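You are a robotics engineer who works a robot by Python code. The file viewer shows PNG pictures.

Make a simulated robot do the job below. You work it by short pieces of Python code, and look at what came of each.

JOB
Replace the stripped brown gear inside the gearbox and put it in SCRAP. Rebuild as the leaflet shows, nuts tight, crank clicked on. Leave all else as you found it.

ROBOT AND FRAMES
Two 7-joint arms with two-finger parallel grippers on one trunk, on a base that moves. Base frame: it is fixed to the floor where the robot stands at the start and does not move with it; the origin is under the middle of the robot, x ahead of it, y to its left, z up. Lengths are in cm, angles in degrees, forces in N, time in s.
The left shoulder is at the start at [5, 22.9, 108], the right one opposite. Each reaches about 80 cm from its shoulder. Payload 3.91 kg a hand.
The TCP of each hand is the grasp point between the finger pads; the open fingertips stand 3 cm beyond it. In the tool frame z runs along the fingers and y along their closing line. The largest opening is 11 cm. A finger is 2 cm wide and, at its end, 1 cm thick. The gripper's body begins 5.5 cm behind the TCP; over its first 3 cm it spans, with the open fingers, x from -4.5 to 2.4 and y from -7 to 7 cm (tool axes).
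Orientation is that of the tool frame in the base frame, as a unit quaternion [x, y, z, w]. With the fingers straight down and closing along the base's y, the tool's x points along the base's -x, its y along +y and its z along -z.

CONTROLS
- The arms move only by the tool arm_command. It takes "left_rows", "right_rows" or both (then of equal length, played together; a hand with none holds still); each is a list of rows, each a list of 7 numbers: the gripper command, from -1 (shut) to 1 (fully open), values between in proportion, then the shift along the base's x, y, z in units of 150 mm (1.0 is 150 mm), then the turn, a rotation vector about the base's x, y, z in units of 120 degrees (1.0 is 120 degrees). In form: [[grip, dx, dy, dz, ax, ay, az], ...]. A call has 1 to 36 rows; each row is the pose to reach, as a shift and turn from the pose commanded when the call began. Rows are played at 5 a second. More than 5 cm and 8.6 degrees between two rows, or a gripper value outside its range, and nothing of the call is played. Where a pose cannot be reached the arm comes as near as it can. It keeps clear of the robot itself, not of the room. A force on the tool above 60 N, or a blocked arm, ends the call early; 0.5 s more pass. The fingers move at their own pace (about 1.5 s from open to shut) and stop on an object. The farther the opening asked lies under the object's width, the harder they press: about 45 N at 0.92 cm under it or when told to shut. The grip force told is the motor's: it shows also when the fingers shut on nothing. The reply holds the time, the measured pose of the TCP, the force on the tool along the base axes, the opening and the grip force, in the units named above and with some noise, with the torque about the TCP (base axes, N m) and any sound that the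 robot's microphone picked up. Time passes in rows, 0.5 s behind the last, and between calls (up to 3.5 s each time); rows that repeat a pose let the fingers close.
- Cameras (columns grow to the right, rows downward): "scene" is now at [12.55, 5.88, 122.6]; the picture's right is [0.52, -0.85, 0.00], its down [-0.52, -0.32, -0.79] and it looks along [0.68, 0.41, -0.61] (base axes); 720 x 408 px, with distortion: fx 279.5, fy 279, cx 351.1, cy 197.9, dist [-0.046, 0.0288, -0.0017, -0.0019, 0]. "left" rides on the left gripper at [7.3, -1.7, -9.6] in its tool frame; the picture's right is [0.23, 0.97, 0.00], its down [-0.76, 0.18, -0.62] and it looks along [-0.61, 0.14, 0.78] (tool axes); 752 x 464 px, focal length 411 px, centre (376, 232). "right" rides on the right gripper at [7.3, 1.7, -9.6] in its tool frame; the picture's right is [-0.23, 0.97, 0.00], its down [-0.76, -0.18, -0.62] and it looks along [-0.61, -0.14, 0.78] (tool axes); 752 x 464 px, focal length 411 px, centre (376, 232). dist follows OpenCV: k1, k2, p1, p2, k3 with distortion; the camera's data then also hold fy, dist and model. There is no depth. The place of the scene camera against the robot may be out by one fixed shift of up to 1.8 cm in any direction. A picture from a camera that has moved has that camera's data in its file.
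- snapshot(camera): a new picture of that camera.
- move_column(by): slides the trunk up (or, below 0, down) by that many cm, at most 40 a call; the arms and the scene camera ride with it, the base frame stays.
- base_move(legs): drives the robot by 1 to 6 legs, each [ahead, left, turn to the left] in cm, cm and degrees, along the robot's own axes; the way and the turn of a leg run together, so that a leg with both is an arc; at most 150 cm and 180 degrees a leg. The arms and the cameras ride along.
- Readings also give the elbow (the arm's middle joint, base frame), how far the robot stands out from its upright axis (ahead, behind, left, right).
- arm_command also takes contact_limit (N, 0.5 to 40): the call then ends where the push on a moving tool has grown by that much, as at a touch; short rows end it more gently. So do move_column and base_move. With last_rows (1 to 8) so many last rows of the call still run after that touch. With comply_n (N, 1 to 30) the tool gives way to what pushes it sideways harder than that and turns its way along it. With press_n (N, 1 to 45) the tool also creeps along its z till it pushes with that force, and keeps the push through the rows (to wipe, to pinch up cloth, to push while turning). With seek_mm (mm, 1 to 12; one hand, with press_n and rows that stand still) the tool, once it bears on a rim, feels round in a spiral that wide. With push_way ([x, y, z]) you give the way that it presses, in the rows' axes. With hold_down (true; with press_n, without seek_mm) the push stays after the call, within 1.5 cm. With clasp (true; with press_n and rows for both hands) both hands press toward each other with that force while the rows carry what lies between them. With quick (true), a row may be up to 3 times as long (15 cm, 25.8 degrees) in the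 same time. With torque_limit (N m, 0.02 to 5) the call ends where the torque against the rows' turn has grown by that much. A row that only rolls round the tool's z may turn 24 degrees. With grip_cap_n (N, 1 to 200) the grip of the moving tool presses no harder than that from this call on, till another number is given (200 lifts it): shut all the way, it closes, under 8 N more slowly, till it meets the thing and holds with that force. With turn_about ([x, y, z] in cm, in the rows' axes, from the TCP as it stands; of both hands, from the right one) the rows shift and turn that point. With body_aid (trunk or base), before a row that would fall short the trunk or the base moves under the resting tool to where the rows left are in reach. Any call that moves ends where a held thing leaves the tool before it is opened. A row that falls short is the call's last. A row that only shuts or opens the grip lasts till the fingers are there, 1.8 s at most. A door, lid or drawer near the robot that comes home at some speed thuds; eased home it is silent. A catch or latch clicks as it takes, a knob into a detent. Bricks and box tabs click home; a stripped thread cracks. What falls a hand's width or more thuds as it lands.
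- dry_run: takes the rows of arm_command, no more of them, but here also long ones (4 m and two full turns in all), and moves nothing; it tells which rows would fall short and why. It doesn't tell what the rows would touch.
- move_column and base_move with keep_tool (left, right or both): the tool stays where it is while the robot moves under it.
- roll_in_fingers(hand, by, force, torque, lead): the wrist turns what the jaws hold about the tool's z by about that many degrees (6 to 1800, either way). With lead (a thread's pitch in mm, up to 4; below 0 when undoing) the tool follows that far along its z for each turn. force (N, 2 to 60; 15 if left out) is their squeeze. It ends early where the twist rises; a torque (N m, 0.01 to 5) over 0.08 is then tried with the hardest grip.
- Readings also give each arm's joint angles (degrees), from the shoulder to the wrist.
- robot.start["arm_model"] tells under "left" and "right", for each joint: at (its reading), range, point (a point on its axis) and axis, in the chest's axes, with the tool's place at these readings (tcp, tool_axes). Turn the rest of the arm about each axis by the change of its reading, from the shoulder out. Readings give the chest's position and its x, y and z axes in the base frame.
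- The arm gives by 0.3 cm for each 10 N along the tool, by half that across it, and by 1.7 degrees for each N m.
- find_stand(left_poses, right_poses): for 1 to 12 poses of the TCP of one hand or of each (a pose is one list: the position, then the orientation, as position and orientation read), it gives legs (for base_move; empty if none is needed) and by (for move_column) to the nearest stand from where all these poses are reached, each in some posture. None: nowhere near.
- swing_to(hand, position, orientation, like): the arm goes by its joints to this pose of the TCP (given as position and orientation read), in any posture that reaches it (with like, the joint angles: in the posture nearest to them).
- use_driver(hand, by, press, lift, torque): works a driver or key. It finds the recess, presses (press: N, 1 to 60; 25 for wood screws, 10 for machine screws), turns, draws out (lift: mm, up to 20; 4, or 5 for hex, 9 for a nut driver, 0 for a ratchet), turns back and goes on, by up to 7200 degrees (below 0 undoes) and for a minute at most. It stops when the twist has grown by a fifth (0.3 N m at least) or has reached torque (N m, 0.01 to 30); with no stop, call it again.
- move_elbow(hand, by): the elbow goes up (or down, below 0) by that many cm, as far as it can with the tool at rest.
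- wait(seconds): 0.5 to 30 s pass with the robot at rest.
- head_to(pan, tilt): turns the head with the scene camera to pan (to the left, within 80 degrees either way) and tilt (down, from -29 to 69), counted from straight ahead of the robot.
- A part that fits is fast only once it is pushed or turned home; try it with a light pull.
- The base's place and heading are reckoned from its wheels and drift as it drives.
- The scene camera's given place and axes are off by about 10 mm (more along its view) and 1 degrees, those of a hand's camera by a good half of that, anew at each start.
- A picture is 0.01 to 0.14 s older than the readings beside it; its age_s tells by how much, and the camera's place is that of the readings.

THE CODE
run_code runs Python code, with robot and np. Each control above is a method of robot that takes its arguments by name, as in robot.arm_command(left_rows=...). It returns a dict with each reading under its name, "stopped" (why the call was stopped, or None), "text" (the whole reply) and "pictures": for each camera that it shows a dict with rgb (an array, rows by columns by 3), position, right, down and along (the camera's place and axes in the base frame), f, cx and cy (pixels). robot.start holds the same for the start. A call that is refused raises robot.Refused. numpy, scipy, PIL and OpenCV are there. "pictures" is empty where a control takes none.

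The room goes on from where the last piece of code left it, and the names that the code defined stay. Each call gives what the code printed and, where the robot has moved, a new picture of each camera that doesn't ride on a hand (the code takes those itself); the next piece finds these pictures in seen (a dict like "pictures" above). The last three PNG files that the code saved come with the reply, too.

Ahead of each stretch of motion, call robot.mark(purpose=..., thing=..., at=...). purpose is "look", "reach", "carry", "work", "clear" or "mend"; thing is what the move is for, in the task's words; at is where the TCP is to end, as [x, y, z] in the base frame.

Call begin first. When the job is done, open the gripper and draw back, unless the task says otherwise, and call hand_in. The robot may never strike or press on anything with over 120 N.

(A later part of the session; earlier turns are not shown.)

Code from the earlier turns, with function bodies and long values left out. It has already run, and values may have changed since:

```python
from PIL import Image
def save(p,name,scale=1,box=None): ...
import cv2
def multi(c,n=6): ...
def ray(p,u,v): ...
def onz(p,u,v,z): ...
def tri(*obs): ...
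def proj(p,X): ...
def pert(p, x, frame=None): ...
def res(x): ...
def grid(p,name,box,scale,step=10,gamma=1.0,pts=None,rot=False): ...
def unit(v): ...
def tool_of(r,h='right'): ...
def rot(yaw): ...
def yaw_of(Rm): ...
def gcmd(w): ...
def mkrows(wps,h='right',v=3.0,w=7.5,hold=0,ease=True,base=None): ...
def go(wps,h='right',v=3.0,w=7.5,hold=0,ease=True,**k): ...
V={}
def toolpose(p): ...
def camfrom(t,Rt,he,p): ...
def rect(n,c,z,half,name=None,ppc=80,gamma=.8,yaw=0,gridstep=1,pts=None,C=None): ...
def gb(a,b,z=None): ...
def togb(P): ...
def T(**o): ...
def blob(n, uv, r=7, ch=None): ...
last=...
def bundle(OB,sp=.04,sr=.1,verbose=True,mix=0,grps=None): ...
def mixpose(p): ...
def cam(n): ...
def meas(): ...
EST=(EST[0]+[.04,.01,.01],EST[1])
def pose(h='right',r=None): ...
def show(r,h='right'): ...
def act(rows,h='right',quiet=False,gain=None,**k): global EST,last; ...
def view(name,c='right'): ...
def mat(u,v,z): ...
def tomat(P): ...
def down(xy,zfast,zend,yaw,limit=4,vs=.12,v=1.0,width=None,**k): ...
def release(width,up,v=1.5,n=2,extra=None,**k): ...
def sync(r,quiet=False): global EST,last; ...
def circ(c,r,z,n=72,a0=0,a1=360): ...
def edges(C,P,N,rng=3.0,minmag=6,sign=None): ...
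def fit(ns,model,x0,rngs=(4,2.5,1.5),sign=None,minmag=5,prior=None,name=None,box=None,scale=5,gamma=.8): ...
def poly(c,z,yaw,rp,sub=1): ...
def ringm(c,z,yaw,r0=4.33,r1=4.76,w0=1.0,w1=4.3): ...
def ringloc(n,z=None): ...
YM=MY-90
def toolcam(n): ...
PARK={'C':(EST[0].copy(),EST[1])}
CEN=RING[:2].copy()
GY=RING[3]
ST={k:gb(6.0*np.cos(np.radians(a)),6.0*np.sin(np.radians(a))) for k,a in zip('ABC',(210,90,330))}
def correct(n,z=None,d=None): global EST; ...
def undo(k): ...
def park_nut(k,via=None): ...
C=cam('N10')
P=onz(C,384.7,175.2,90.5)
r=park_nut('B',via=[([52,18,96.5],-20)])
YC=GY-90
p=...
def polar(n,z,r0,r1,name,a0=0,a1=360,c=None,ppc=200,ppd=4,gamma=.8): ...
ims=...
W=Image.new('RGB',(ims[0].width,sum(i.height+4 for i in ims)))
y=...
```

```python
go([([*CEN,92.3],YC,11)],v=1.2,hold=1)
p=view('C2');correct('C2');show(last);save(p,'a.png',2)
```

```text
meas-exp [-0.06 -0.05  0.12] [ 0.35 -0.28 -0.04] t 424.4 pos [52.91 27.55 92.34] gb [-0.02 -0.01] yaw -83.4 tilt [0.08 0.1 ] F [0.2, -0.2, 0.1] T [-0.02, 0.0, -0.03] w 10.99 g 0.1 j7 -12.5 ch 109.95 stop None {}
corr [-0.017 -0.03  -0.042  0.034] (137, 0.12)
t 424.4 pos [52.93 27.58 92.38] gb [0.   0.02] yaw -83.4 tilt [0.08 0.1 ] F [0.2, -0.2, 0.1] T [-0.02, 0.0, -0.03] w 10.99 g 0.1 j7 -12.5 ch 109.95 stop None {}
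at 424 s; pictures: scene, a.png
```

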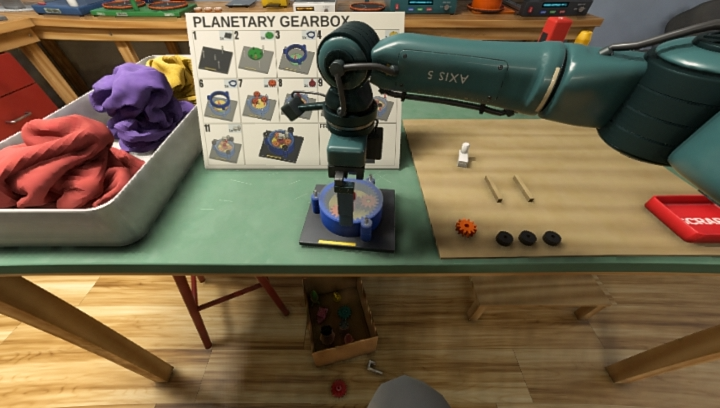

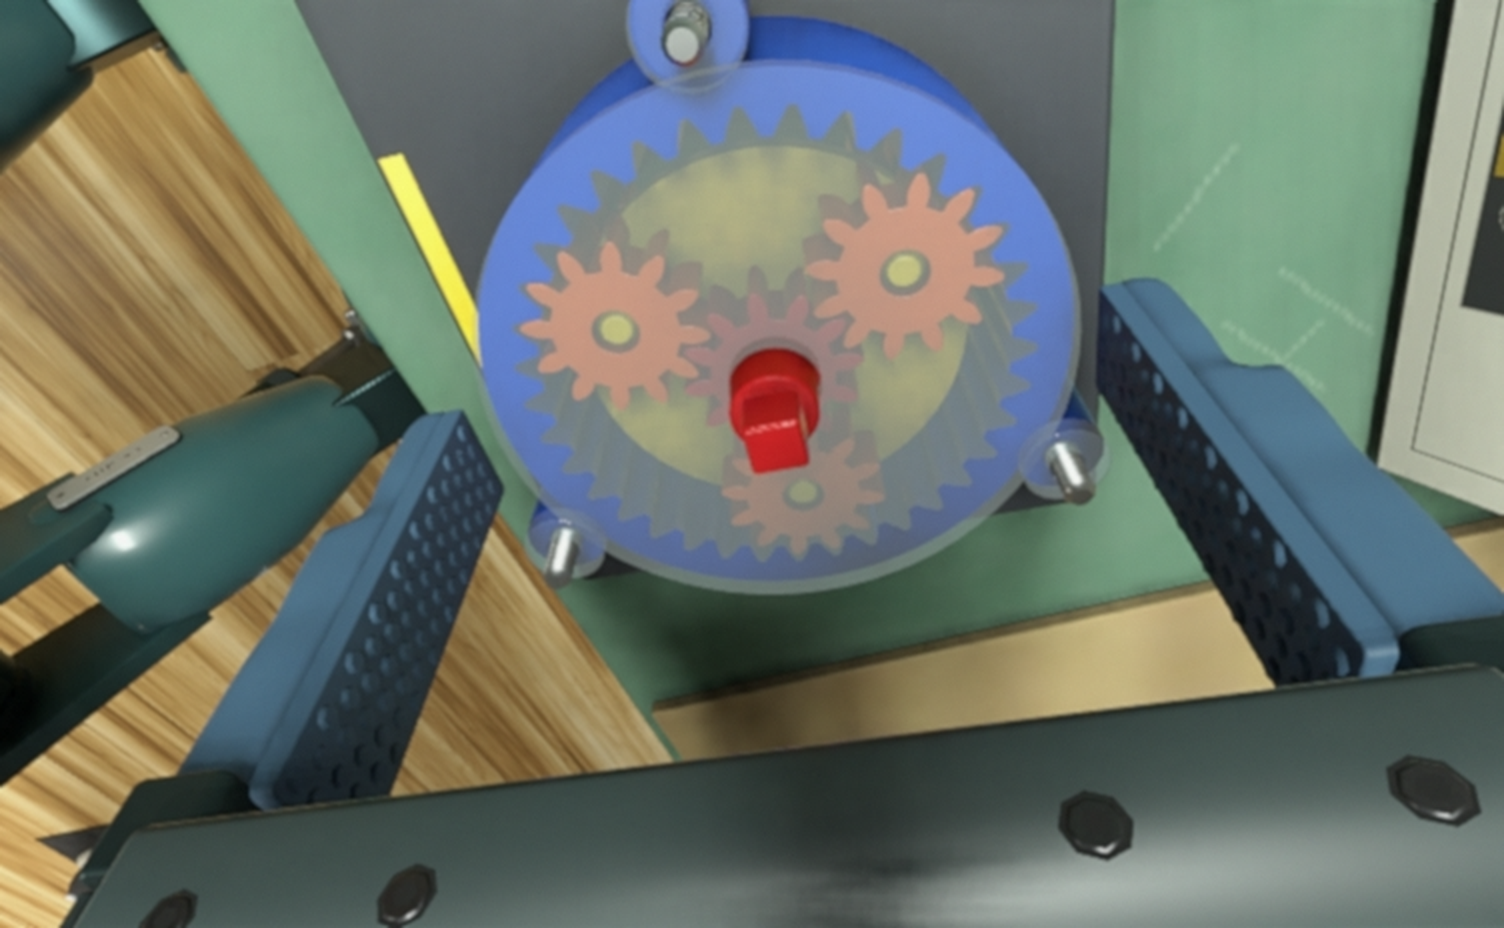

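```python
go([([*CEN,91.70],YC,11)],v=.2,ease=False,contact_limit=3)
p=view('C3');correct('C3');show(last);save(p,'a.png',2)
```

```text
meas-exp [-0.05 -0.02 -0.12] [ 0.3  -0.19  0.01] t 425.6 pos [52.92 27.56 91.66] gb [-0.02 -0.  ] yaw -83.4 tilt [0.06 0.09] F [0.0, -0.1, -0.5] T [0.0, 0.0, 0.01] w 10.99 g 0.1 j7 -12.6 ch 109.95 stop None {}
corr [-0.017 -0.023  0.082  0.045] (125, 0.11)
t 425.6 pos [52.93 27.58 91.58] gb [0.   0.02] yaw -83.4 tilt [0.06 0.09] F [0.0, -0.1, -0.5] T [0.0, 0.0, 0.01] w 10.99 g 0.1 j7 -12.6 ch 109.95 stop None {}
at 426 s; pictures: scene, a.png
```

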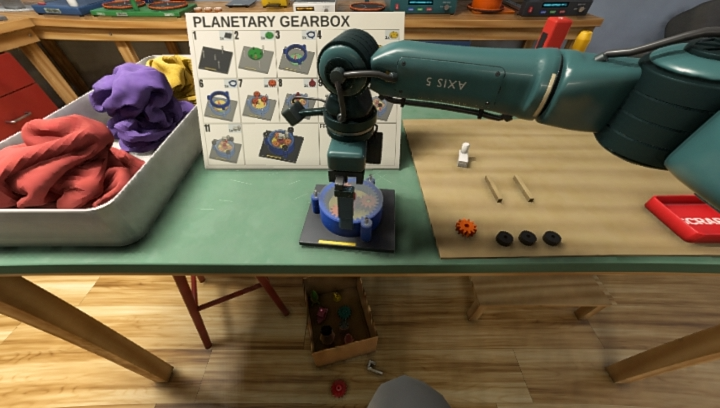

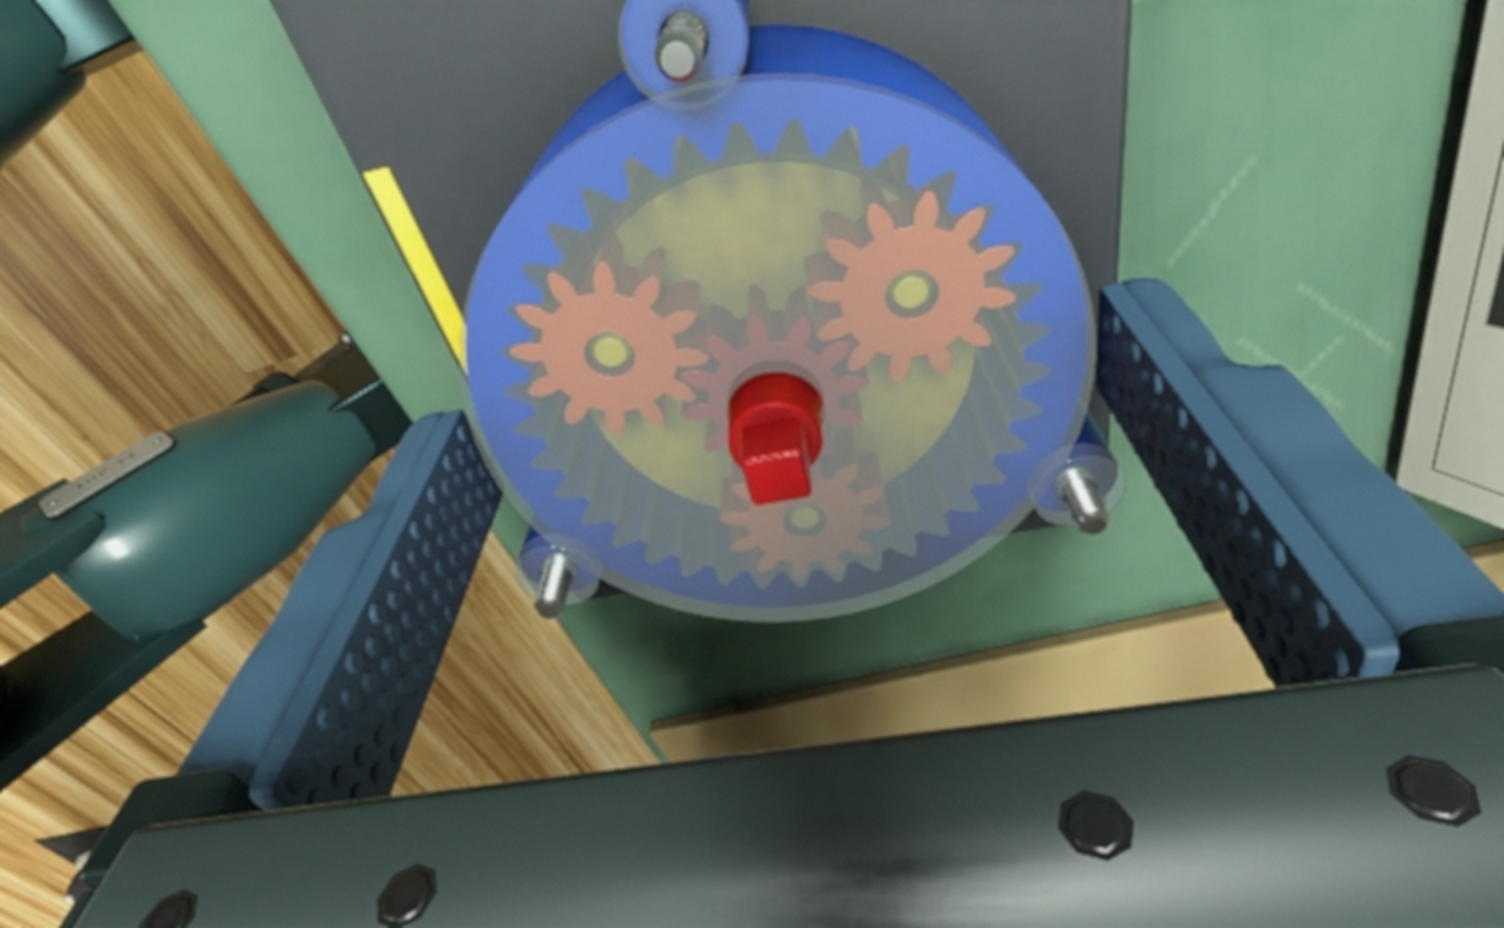

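```python
rows=mkrows([([*CEN,91.73],YC,11)],ease=False);rows+=[rows[-1]]+[[gcmd(10.3)]+rows[-1][1:]]*3
act(rows)
p=view('C4');correct('C4');CV_GRASP=(EST[0].copy(),EST[1]);show(last)
robot.mark(purpose='carry',thing='clear cover',at=list(mat(15.5,-6.5,87.5)))
go([(EST[0]+[0,0,1.3],EST[1])],v=.35,ease=False,hold=1,contact_limit=6)
p=view('C5');print(ringloc('C5'));save(p,'a.png',2)
```

```text
meas-exp [0.04 0.   0.17] [0.13 0.15 0.03] t 427.0 pos [52.94 27.56 91.78] gb [ 0.01 -0.  ] yaw -83.3 tilt [-0.05  0.04] F [-0.2, -0.5, 0.4] T [0.03, 0.0, -0.01] w 10.71 g 19.0 j7 -12.9 ch 109.95 stop None {'right_mean force': [0.05, -0.25, 0.14]}
corr [-0.033  0.056 -0.059 -0.014] (141, 0.11)
t 427.0 pos [52.98 27.51 91.84] gb [ 0.04 -0.06] yaw -83.3 tilt [-0.05  0.04] F [-0.2, -0.5, 0.4] T [0.03, 0.0, -0.01] w 10.71 g 19.0 j7 -12.9 ch 109.95 stop None {'right_mean force': [0.05, -0.25, 0.14]}
meas-exp [-0.1 -0.  -0.1] [0.2  0.22 0.05] t 428.2 pos [52.95 27.51 93.11] gb [ 0.01 -0.06] yaw -83.3 tilt [-0.11  0.1 ] F [-0.2, -0.1, 0.8] T [-0.01, -0.01, -0.01] w 10.71 g 19.4 j7 -13.0 ch 109.95 stop None {}
(array([-0.0114223 , -0.03557865,  0.07039279,  0.00167941]), (144, 0.09))
at 428 s; pictures: scene, a.png
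```

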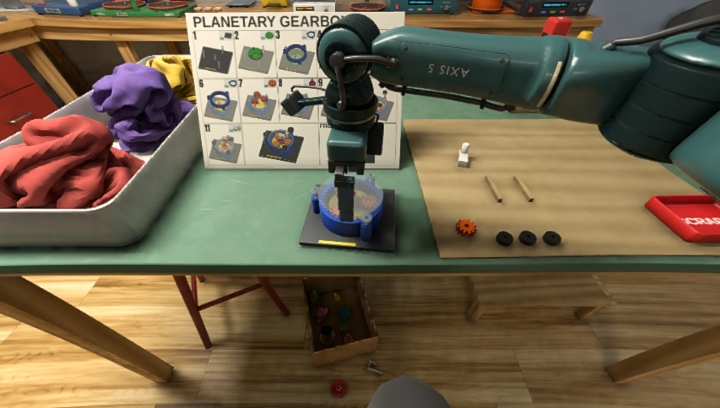

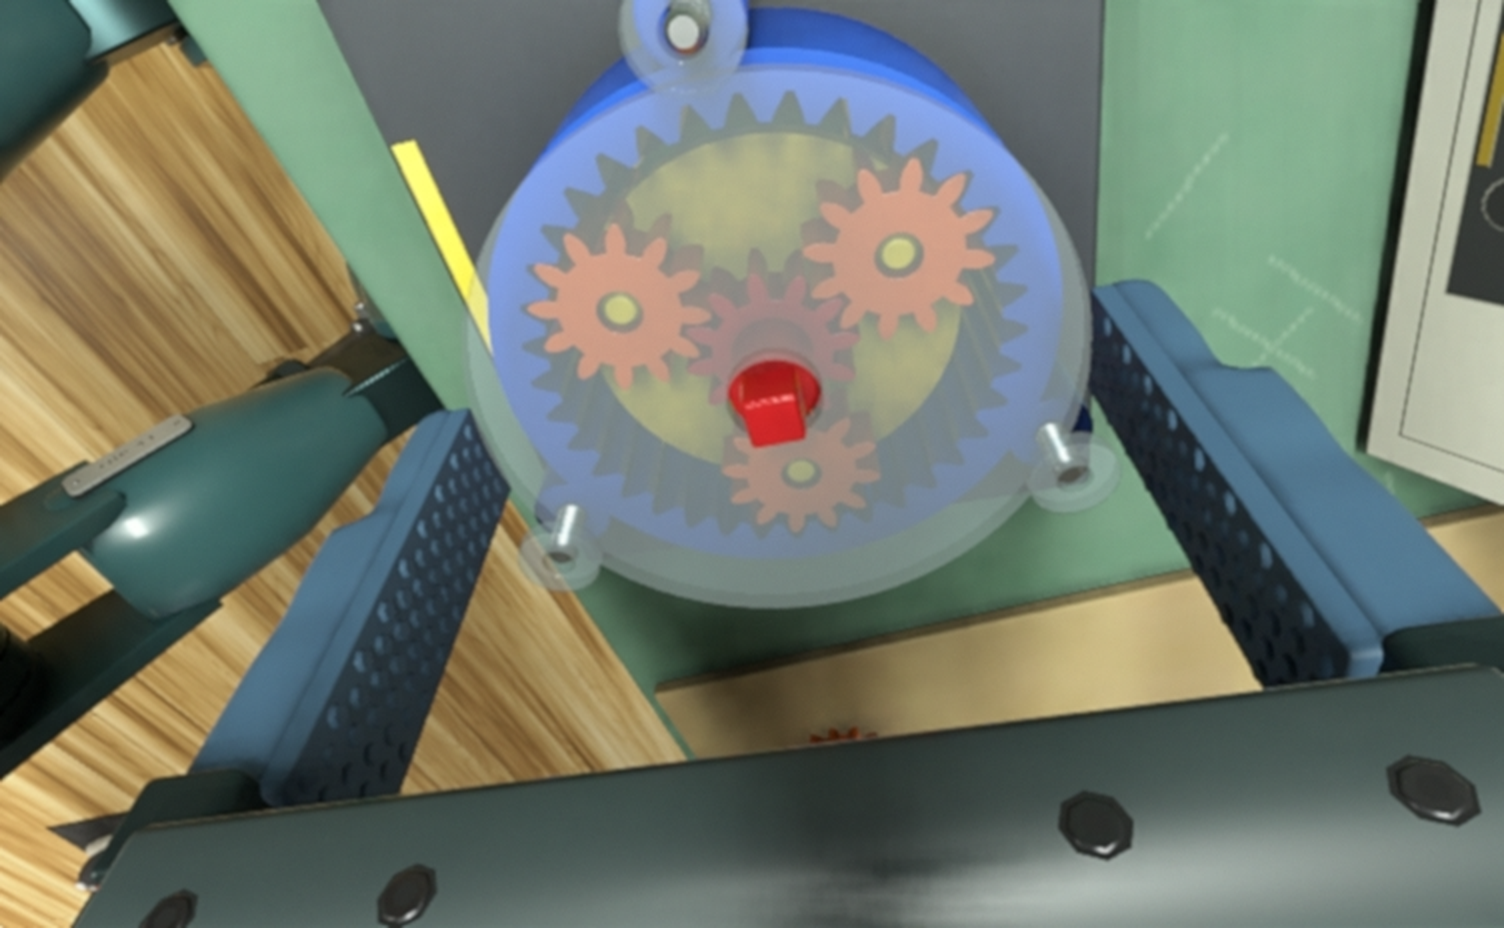

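```python
CVP=mat(15.5,-6.5,0)[:2]
p0=EST[0]
go([(p0+[0,0,2.2],YC,None,1.2),(p0+[2,-4,2.8],YC+1),([*(CVP+[-1,2]),93.5],YM),([*CVP,88.8],YM,None,1.8)],v=3)
r=down(CVP,88.0,87.25,YM,limit=3)
PARK['cover']=(EST[0].copy(),EST[1])
p=view('C6');save(p,'a.png',2)
```

```text
meas-exp [-0.07  0.13  0.11] [-0.05 -0.1  -0.  ] t 431.4 pos [63.75  9.53 88.87] gb [  8.66 -19.17] yaw -76.5 tilt [ 0.06 -0.03] F [-0.3, -0.7, -0.3] T [0.02, -0.02, 0.01] w 10.7 g 19.4 j7 -44.5 ch 109.95 stop None {}
meas-exp [ 0.03 -0.01  0.55] [-0.02 -0.03 -0.02] t 433.2 pos [63.82  9.44 87.8 ] gb [  8.72 -19.27] yaw -76.5 tilt [ 0.03 -0.02] F [-0.1, -0.2, -0.8] T [0.0, 0.01, -0.03] w 10.71 g 19.5 j7 -44.7 ch 109.95 stop stopped in row 6 (right hand): the force on the tool changed by as much as was asked; the commanded pose now lies on the row's line, as far along as the tool got {'stopped in row 6 (right hand)': "the force on the tool changed by as much as was asked; the commanded pose now lies on the row's line, as far along as the tool got"}
at 433 s; pictures: scene, a.png
```

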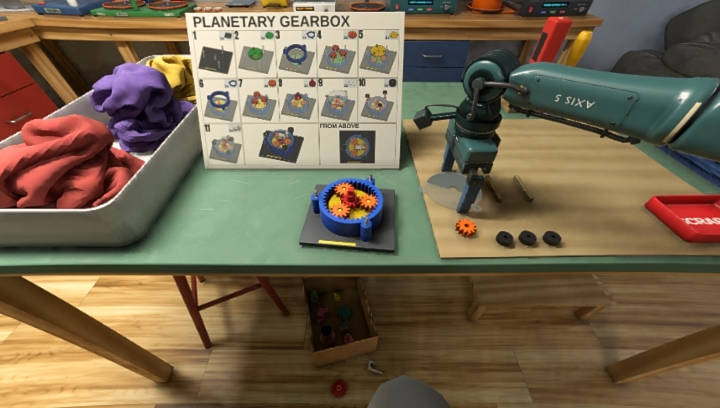

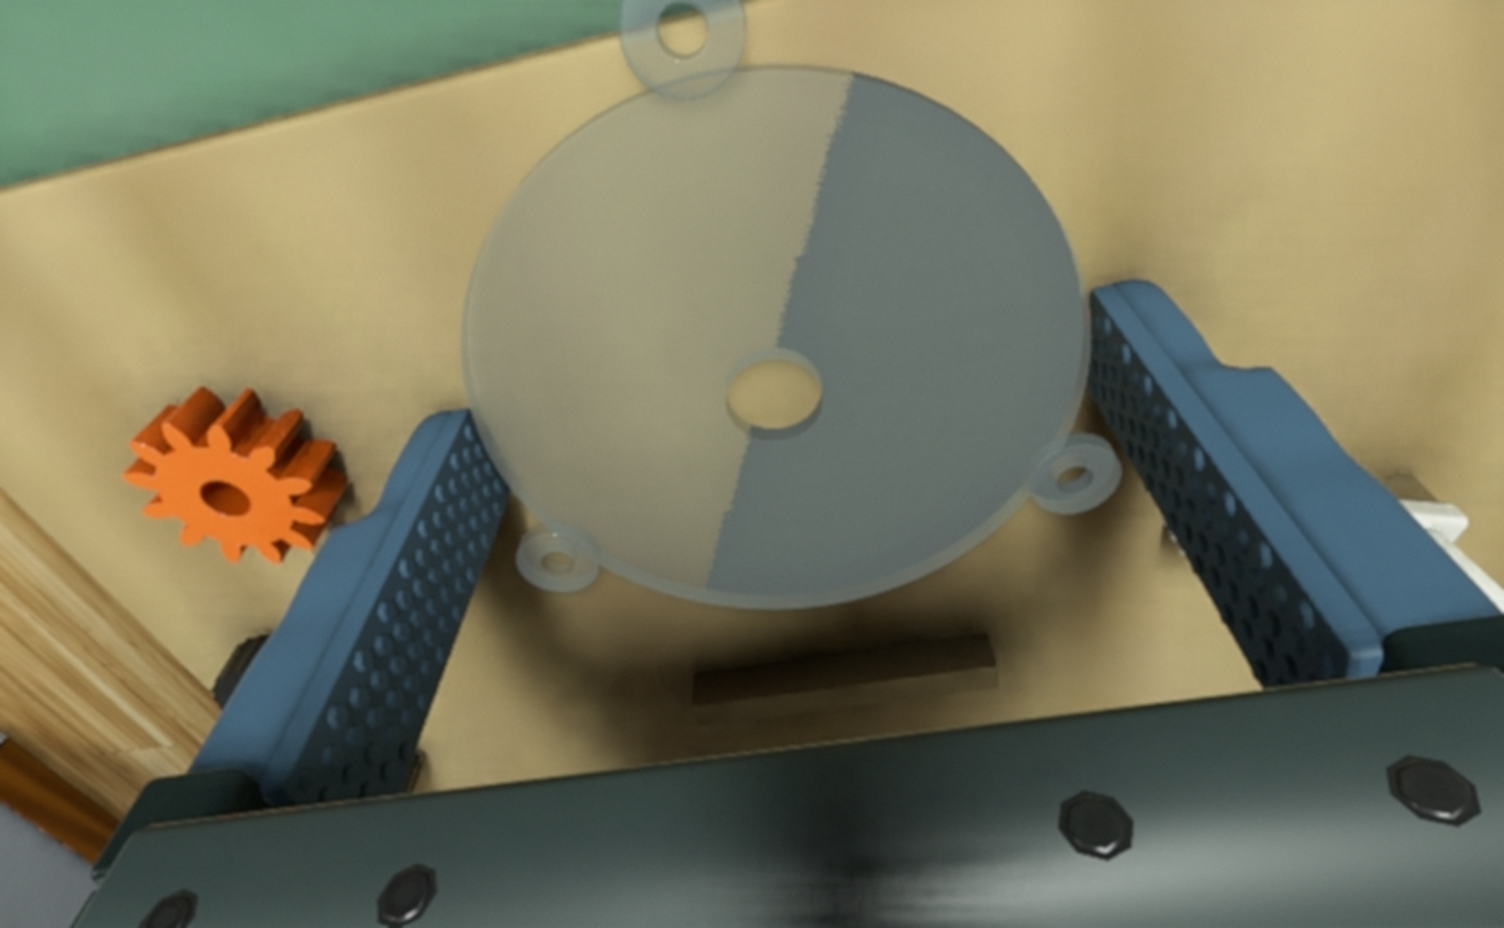

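```python
robot.mark(purpose='clear',thing='clear cover',at=list(EST[0]+[0,0,3]))
act(release(11,3.0,v=1.2))
p=view('C7');save(p,'b.png',1)
robot.mark(purpose='reach',thing='red sun gear',at=[*CEN,93.05])
go([([60,15,96],YM-2,8),([*(CEN+[.5,-2]),97],YC,4),([*CEN,95.3],YC,3.0,1.5)],v=3.5,hold=2)
p=view('S1');correct('S1');save(p,'a.png',2)
```

```text
meas-exp [-0.09  0.    0.02] [-0.01  0.05 -0.03] t 435.0 pos [63.79  9.44 90.8 ] gb [  8.69 -19.26] yaw -76.5 tilt [ 0.02 -0.02] F [0.9, -0.6, -0.4] T [0.0, -0.03, 0.01] w 11.03 g 0.0 j7 -44.4 ch 109.95 stop None {}
meas-exp [-0.02  0.01  0.05] [-0.23 -0.22 -0.3 ] t 437.8 pos [52.92 27.57 95.33] gb [-0.01  0.01] yaw -83.5 tilt [ 0.13 -0.14] F [0.5, -1.2, -0.3] T [-0.01, -0.03, 0.0] w 3.06 g 0.1 j7 -12.6 ch 109.95 stop None {'right_mean force': [-0.04, -0.16, 0.07]}
corr [-0.055 -0.042 -0.061  0.105] (125, 0.14)
at 438 s; pictures: scene, b.png, a.png
```

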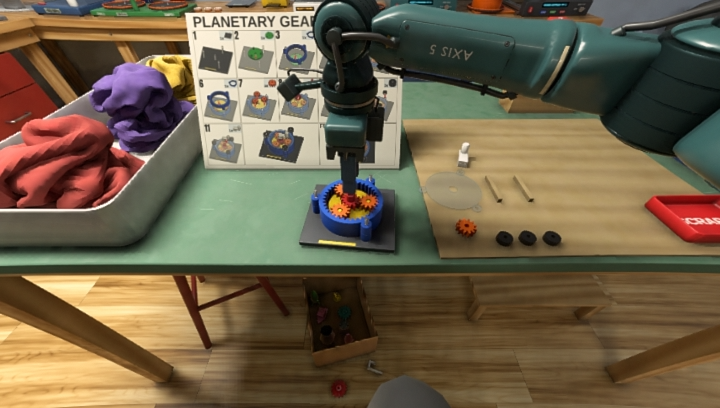

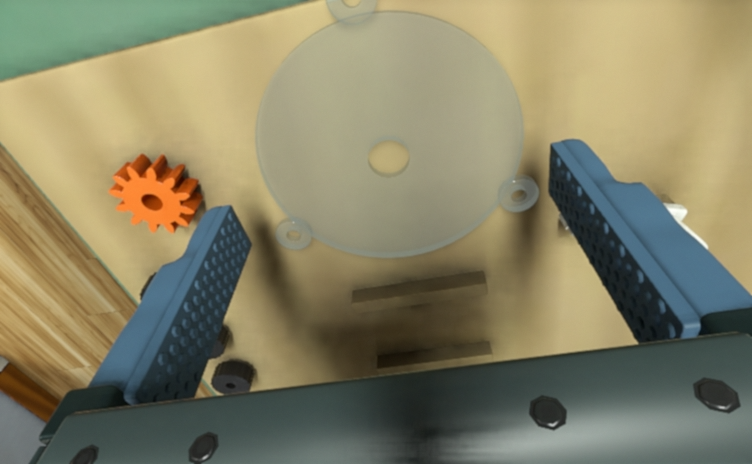

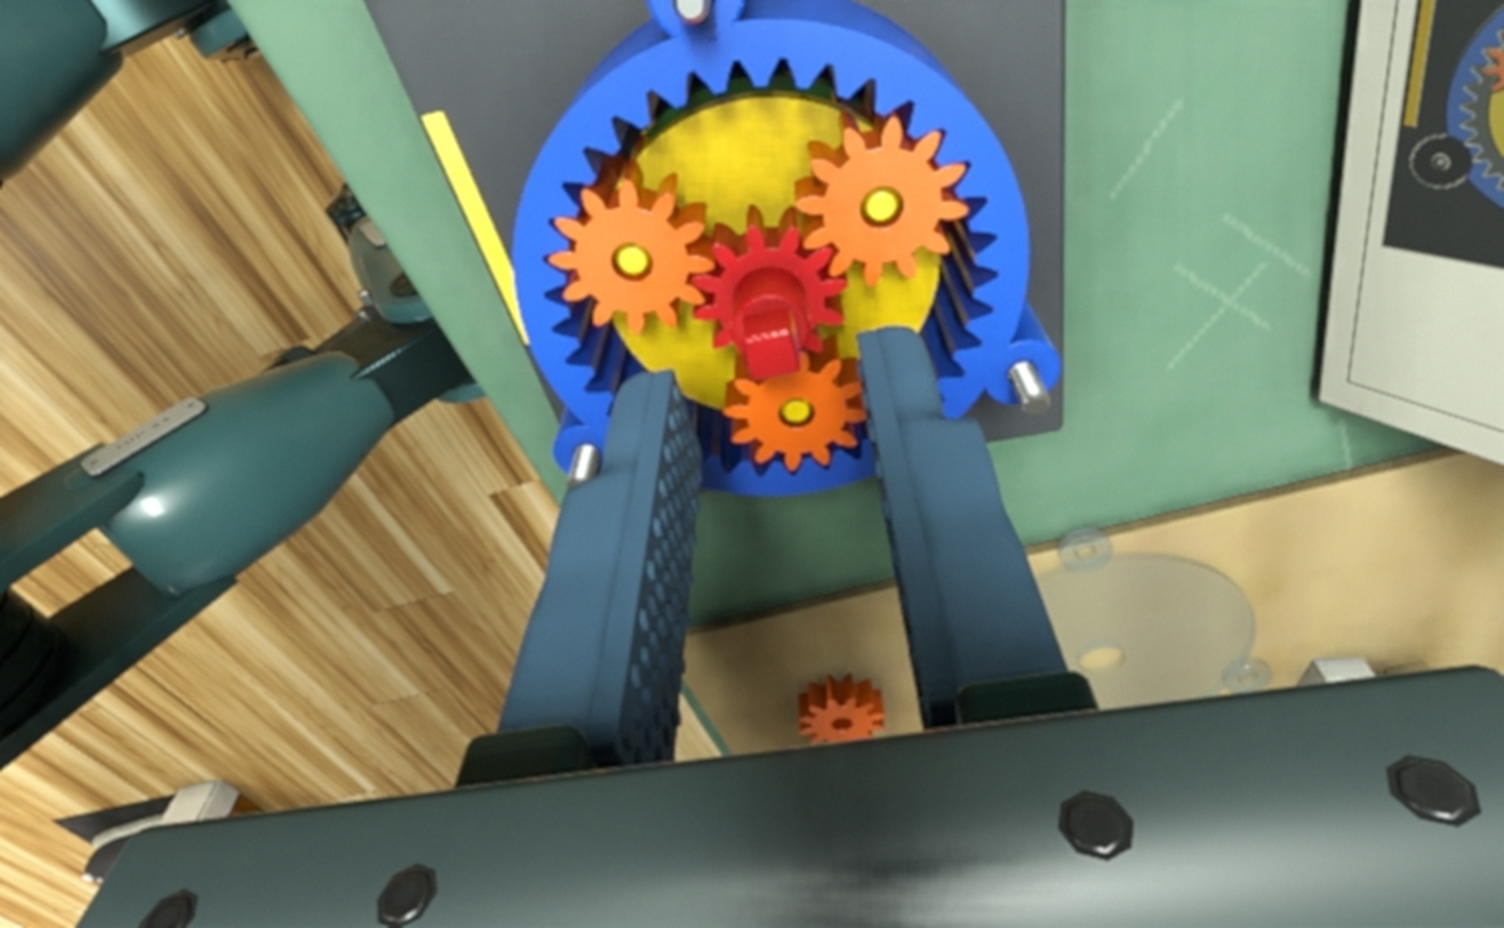

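```python
GP=[6.3,5.0,2.4]
def gearm(c,z,yaw,gp=None,s=1):
    g=gp if gp is not None else GP
    rp=[]
    for k in range(12): rp+=[(1.27*s,30*k-g[0]),(1.48*s,30*k-g[1]),(1.65*s,30*k-g[2]),(1.65*s,30*k+g[2]),(1.48*s,30*k+g[1]),(1.27*s,30*k+g[0])]
    P,N=poly(c,z,yaw,rp,1);m=~np.isin(np.arange(72)%6,(2,5))
    return P[m],N[m]
OR=[1,.5,0]
PA={'Q':30,'P':150,'R':270}
def ppos(k,r=3.0,da=0): return gb(r*np.cos(np.radians(PA[k]+da)),r*np.sin(np.radians(PA[k]+da)))
x,q=fit(['S1','C1','C3','N3','R3','R2','N5'],lambda x:gearm(x[:2],x[2],x[3],x[4:7]),[*ppos('Q'),88.75,GY+15,*GP],rngs=(2.5,1.5,1.2),sign=OR,minmag=2,name='a.png');print(togb(x[:3]),x[3]-GY,x[4:],q)
GP=list(x[4:7]);ZP=x[2]
for k in 'PQR':
    x,q=fit('S1',lambda x:gearm(x[:2],ZP,x[2]),[*ppos(k),GY+15],rngs=(2.5,1.5),sign=OR,minmag=2);print(k,togb(x[:2]),x[2]-GY,q)
x,q=fit('S1',lambda x:gearm(x[:2],ZP,x[2]),[*CEN,GY],rngs=(2.5,1.5),sign=[1,-1,0],minmag=2);print('sun',togb(x[:2]),x[2]-GY,q)
x,q=fit(['S1','C1','R2','R1','N3','N8','N5','R3'],lambda x:circ(x[:2],x[3],x[2],120),[*CEN,87.7,3.75],rngs=(5,3,1.5),sign=[-.5,-.5,1],minmag=2,name='b.png');print('carrier',togb(x[:3]),x[3],q)
rect('S1',CEN,ZP,6.5,'c.png',ppc=90,yaw=GY,gamma=.6)
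```

```text
[ 2.62  1.45 88.77] 15.000881868317332 [6.3        5.00041281 2.40046905] (2, 0.0)
numpy/_core/fromnumeric.py:3860: RuntimeWarning: Mean of empty slice.
  return _methods._mean(a, axis=axis, dtype=dtype,
numpy/_core/_methods.py:144: RuntimeWarning: invalid value encountered in scalar divide
  ret = ret.dtype.type(ret / rcount)
P [-2.6  1.5] 15.0 (0, nan)
Q [2.62 1.47] 15.000880985931765 (2, 0.0)
R [-0.   -2.57] 9.848306432497125 (15, 0.37)
sun [-0.09  0.1 ] -0.0034691039978342886 (1, 0.0)
carrier [-0.   -0.   87.59] 3.801375793349559 (512, 0.29)
at 438 s; pictures: a.png, b.png, c.png
```

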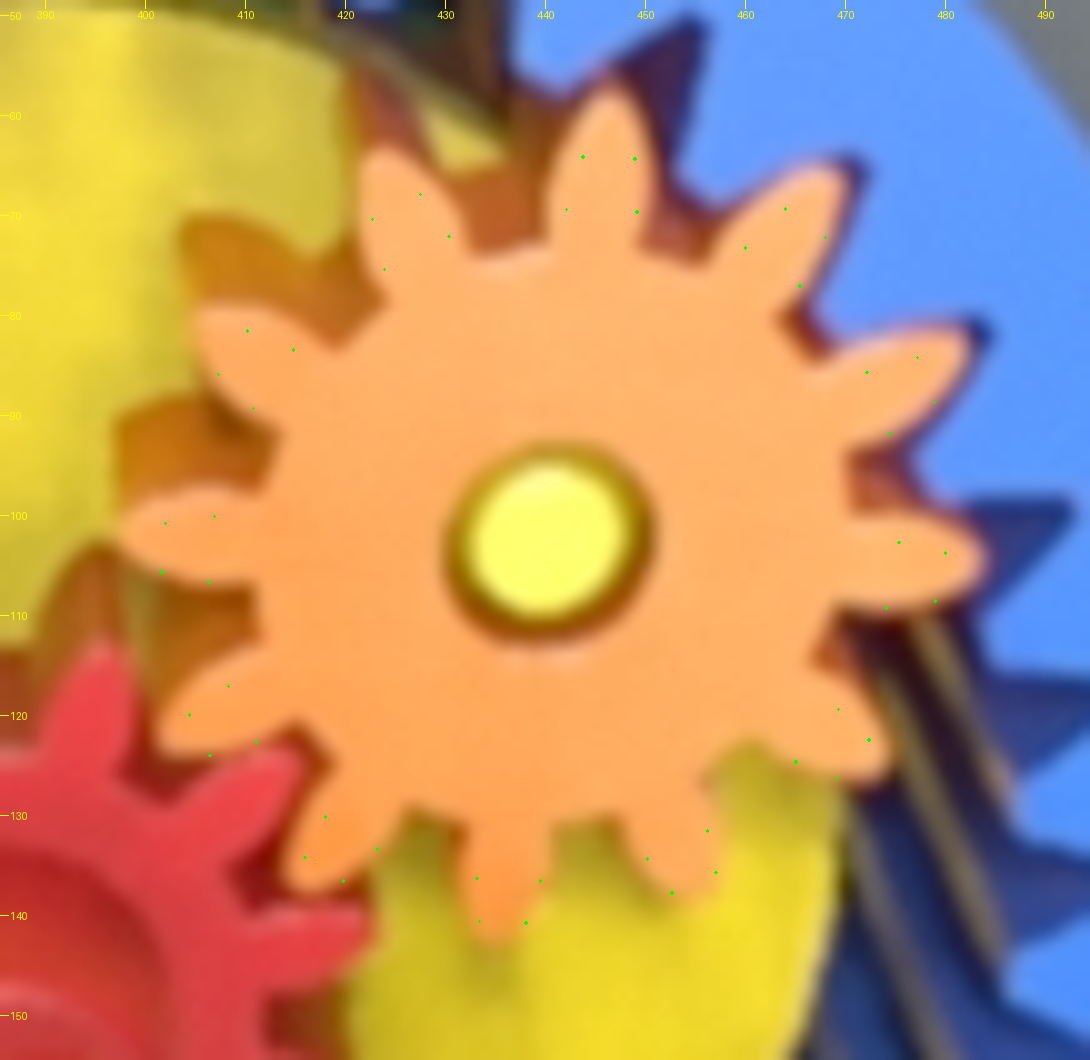

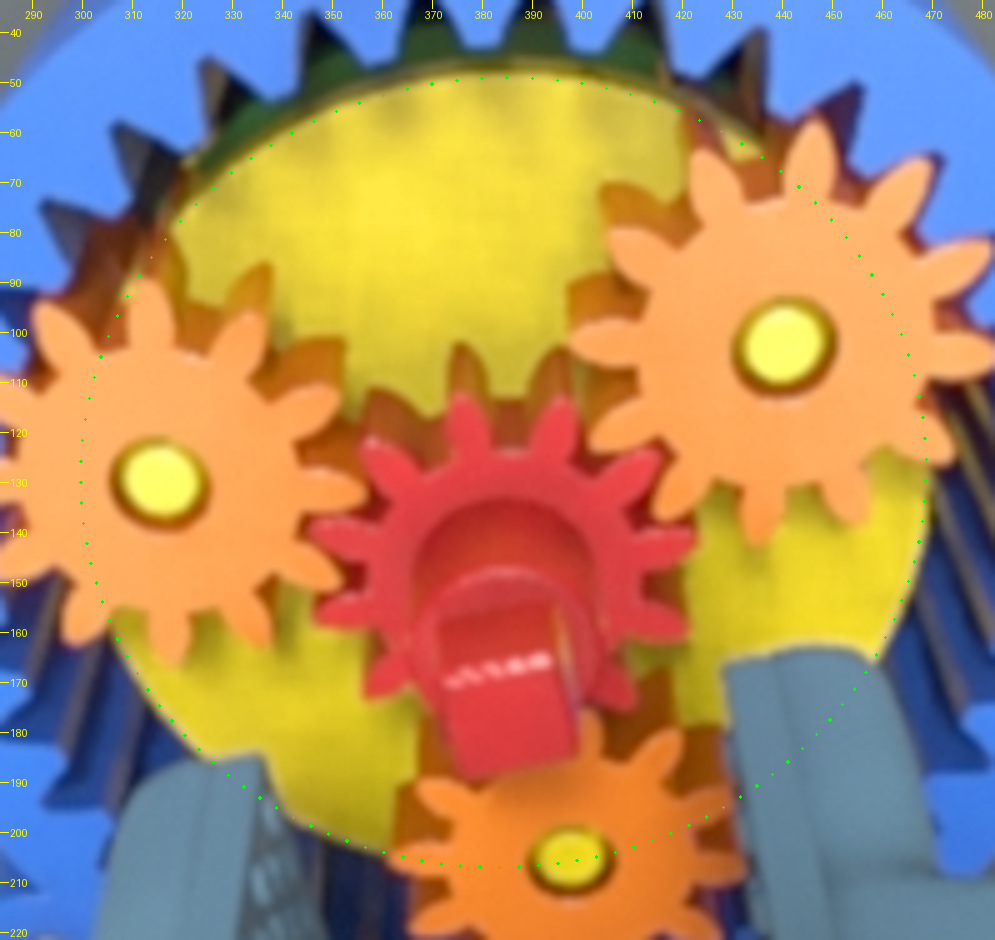

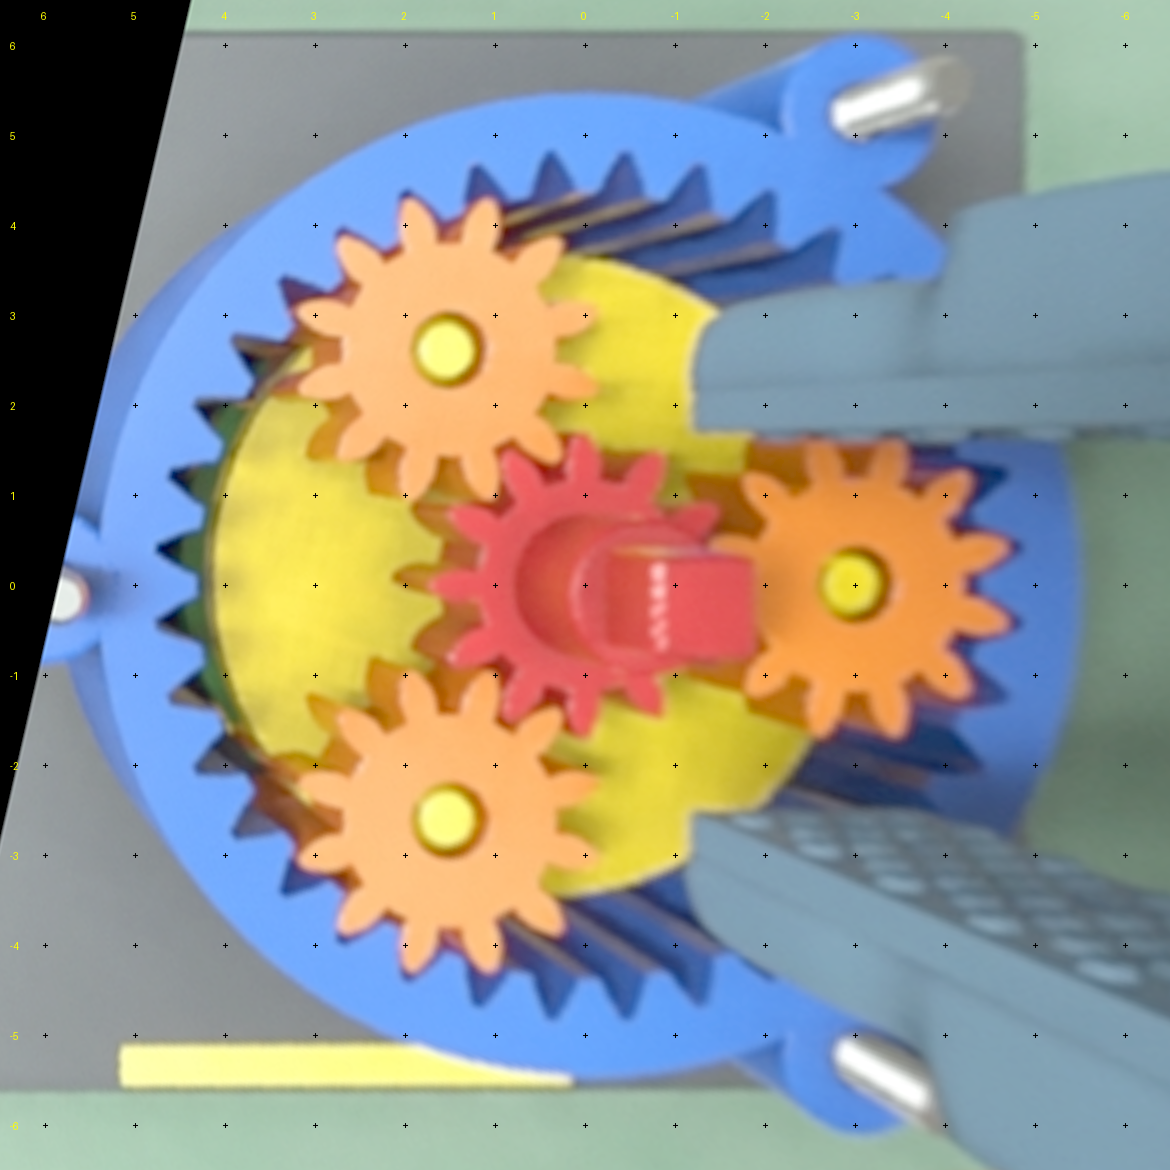

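```python
OR=[-1,-.6,0];GP=[7.3,6,3]
x,q=fit(['S1','C1','C3','N3','R3','R2','N5'],lambda x:gearm(x[:2],x[2],x[3],x[4:7]),[*ppos('Q'),88.75,GY+15,*GP],rngs=(2.5,1.5,1.2),sign=OR,minmag=2,name='a.png');print(togb(x[:3]),x[3]-GY,x[4:],q)
GP=list(x[4:7]);ZP=x[2]
for k in 'PQR':
    x,q=fit('S1',lambda x:gearm(x[:2],ZP,x[2]),[*ppos(k),GY+15],rngs=(2.5,1.5),sign=OR,minmag=2);print(k,togb(x[:2]),x[2]-GY,q)
x,q=fit('S1',lambda x:gearm(x[:2],ZP,x[2]),[*CEN,GY],rngs=(2.5,1.5),sign=[-1,1,0],minmag=2);print('sun',togb(x[:2]),x[2]-GY,q)
print('square top',T(C1=(399.8,190.2),N3=(216.5,141),N8=(545.5,60.5)) )
print(T(C1=(377,194.3),N3=(195,184),N8=(516,92)))
x,q=fit(['C6','C7','R1'],lambda x:gearm(x[:2],x[2],x[3]),[53.85,7.75,85.9,0],rngs=(4,2.5,1.5),sign=[0,0,1],minmag=2,name='b.png');print('spare',x,q)
rect('C7',[53.85,7.75],85.9,3,'c.png',ppc=120)
```

```text
[ 2.6   1.5  88.79] 15.016610575527775 [6.9523509  8.1741955  1.88525678] (332, 0.15)
P [-2.62  1.51] 15.005593565658188 (47, 0.3)
Q [2.61 1.52] 15.048289900059867 (46, 0.31)
R [ 0.   -3.01] 15.03201094356076 (42, 0.34)
sun [0.   0.02] 0.19347959725451247 (41, 0.15)
square top (array([53.44, 27.9 , 91.08]), array([ 0.54,  0.27, 91.08]), [0.6, 0.54, 0.14])
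(array([52.51, 27.06, 91.03]), array([-0.48, -0.45, 91.03]), [0.01, 0.02, 0.01])
spare [53.86279984  7.71809408 85.95489308 -1.94007903] (61, 0.42)
at 438 s; pictures: a.png, b.png, c.png
```

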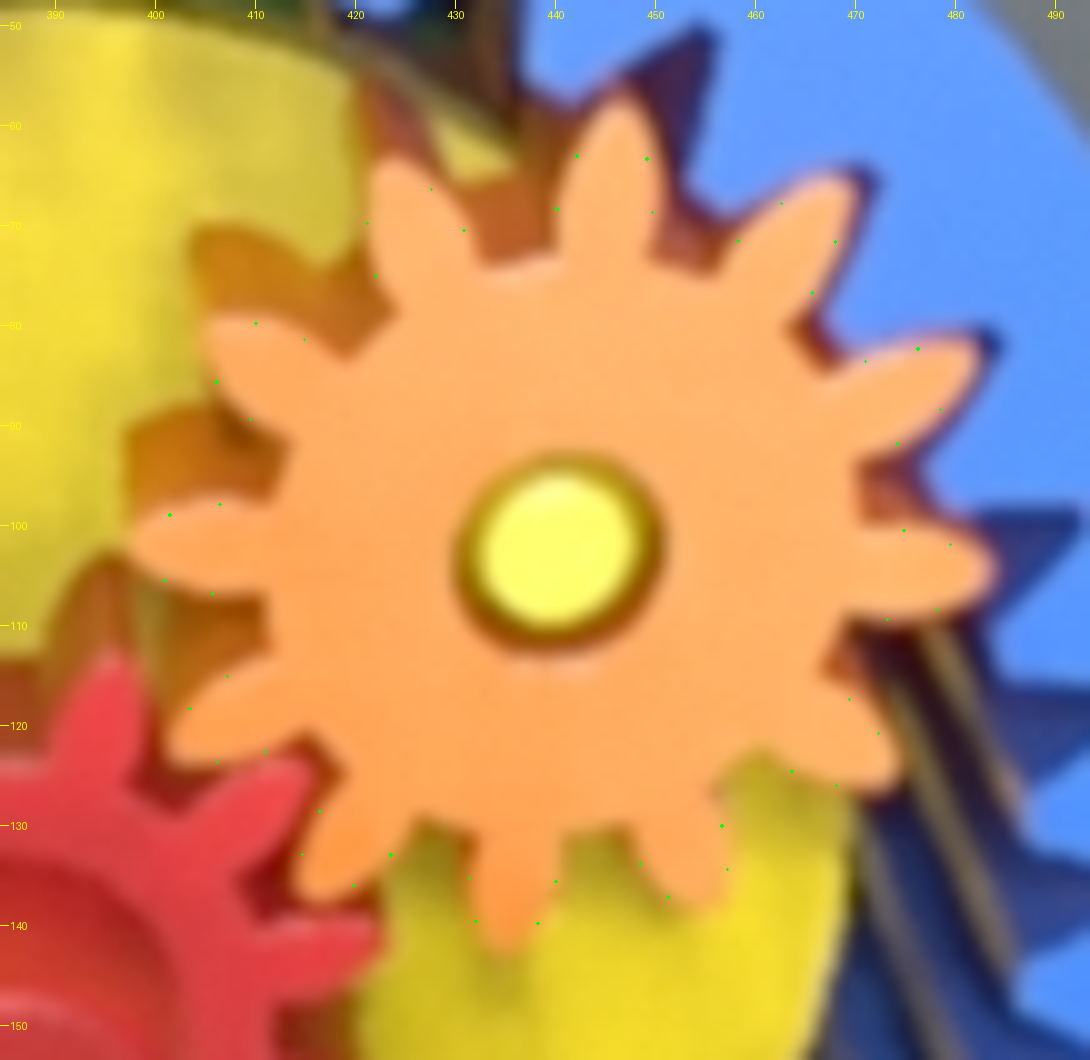

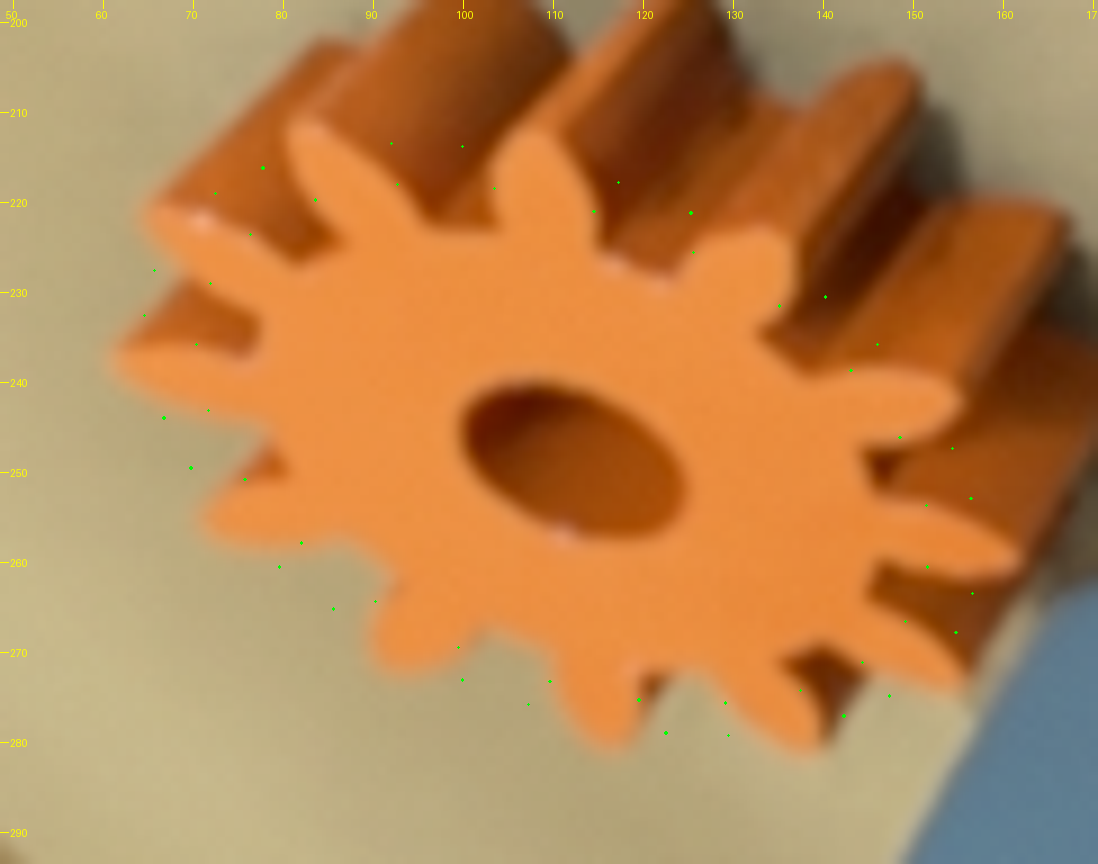

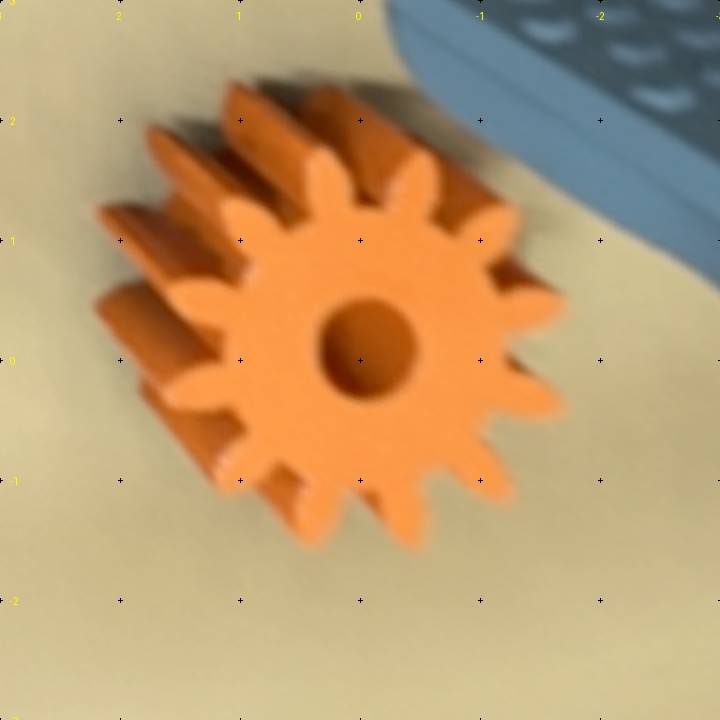

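```python
go([([*CEN,93.08],YC,2.0)],v=1,contact_limit=4,hold=1)
view('S2');correct('S2')
rows=mkrows([([*CEN,EST[0][2]],YC,1.5)],ease=False);rows+=[[gcmd(.55)]+rows[-1][1:]]*3
act(rows)
view('S3');correct('S3');SUN_GRASP=(EST[0].copy(),EST[1]);show(last)
robot.mark(purpose='carry',thing='red sun gear',at=list(mat(16,-25.5,90.2)))
go([(EST[0]+[0,0,2.0],EST[1])],v=.5,ease=False,hold=1,contact_limit=5)
p=view('S4');save(p,'a.png',2)
sc=robot.snapshot(camera='scene')['pictures']['scene'];grid(sc,'b.png',(420,120,720,270),5)
```

```text
meas-exp [-0.08 -0.1  -0.2 ] [ 0.23 -0.1   0.32] t 439.4 pos [52.91 27.54 93.02] gb [-0.03 -0.03] yaw -83.3 tilt [0.03 0.07] F [0.2, -0.9, -0.6] T [0.01, -0.03, 0.0] w 2.02 g 0.1 j7 -12.8 ch 109.95 stop None {}
corr [ 0.02   0.018  0.155 -0.171] (118, 0.11)
meas-exp [-0.07 -0.03  0.16] [ 0.21  0.17 -0.1 ] t 441.0 pos [52.91 27.55 92.91] gb [-0.02 -0.01] yaw -83.4 tilt [-0.05  0.06] F [-0.1, 0.4, 2.3] T [0.01, 0.03, -0.01] w 0.9 g 28.8 j7 -12.8 ch 109.95 stop None {'right_mean force': [-0.02, -0.33, 1.65]}
corr [-0.002 -0.035 -0.116 -0.007] (118, 0.13)
t 441.0 pos [52.91 27.59 93.03] gb [-0.02  0.03] yaw -83.4 tilt [-0.05  0.06] F [-0.1, 0.4, 2.3] T [0.01, 0.03, -0.01] w 0.9 g 28.8 j7 -12.8 ch 109.95 stop None {'right_mean force': [-0.02, -0.33, 1.65]}
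meas-exp [ 0.02 -0.11 -0.09] [ 0.16  0.09 -0.07] t 442.2 pos [52.92 27.55 95.  ] gb [-0.02 -0.01] yaw -83.4 tilt [-0.08  0.11] F [0.5, 0.7, -0.7] T [-0.02, -0.02, 0.0] w 0.9 g 28.9 j7 -12.9 ch 109.94 stop None {}
at 442 s; pictures: scene, a.png, b.png
```

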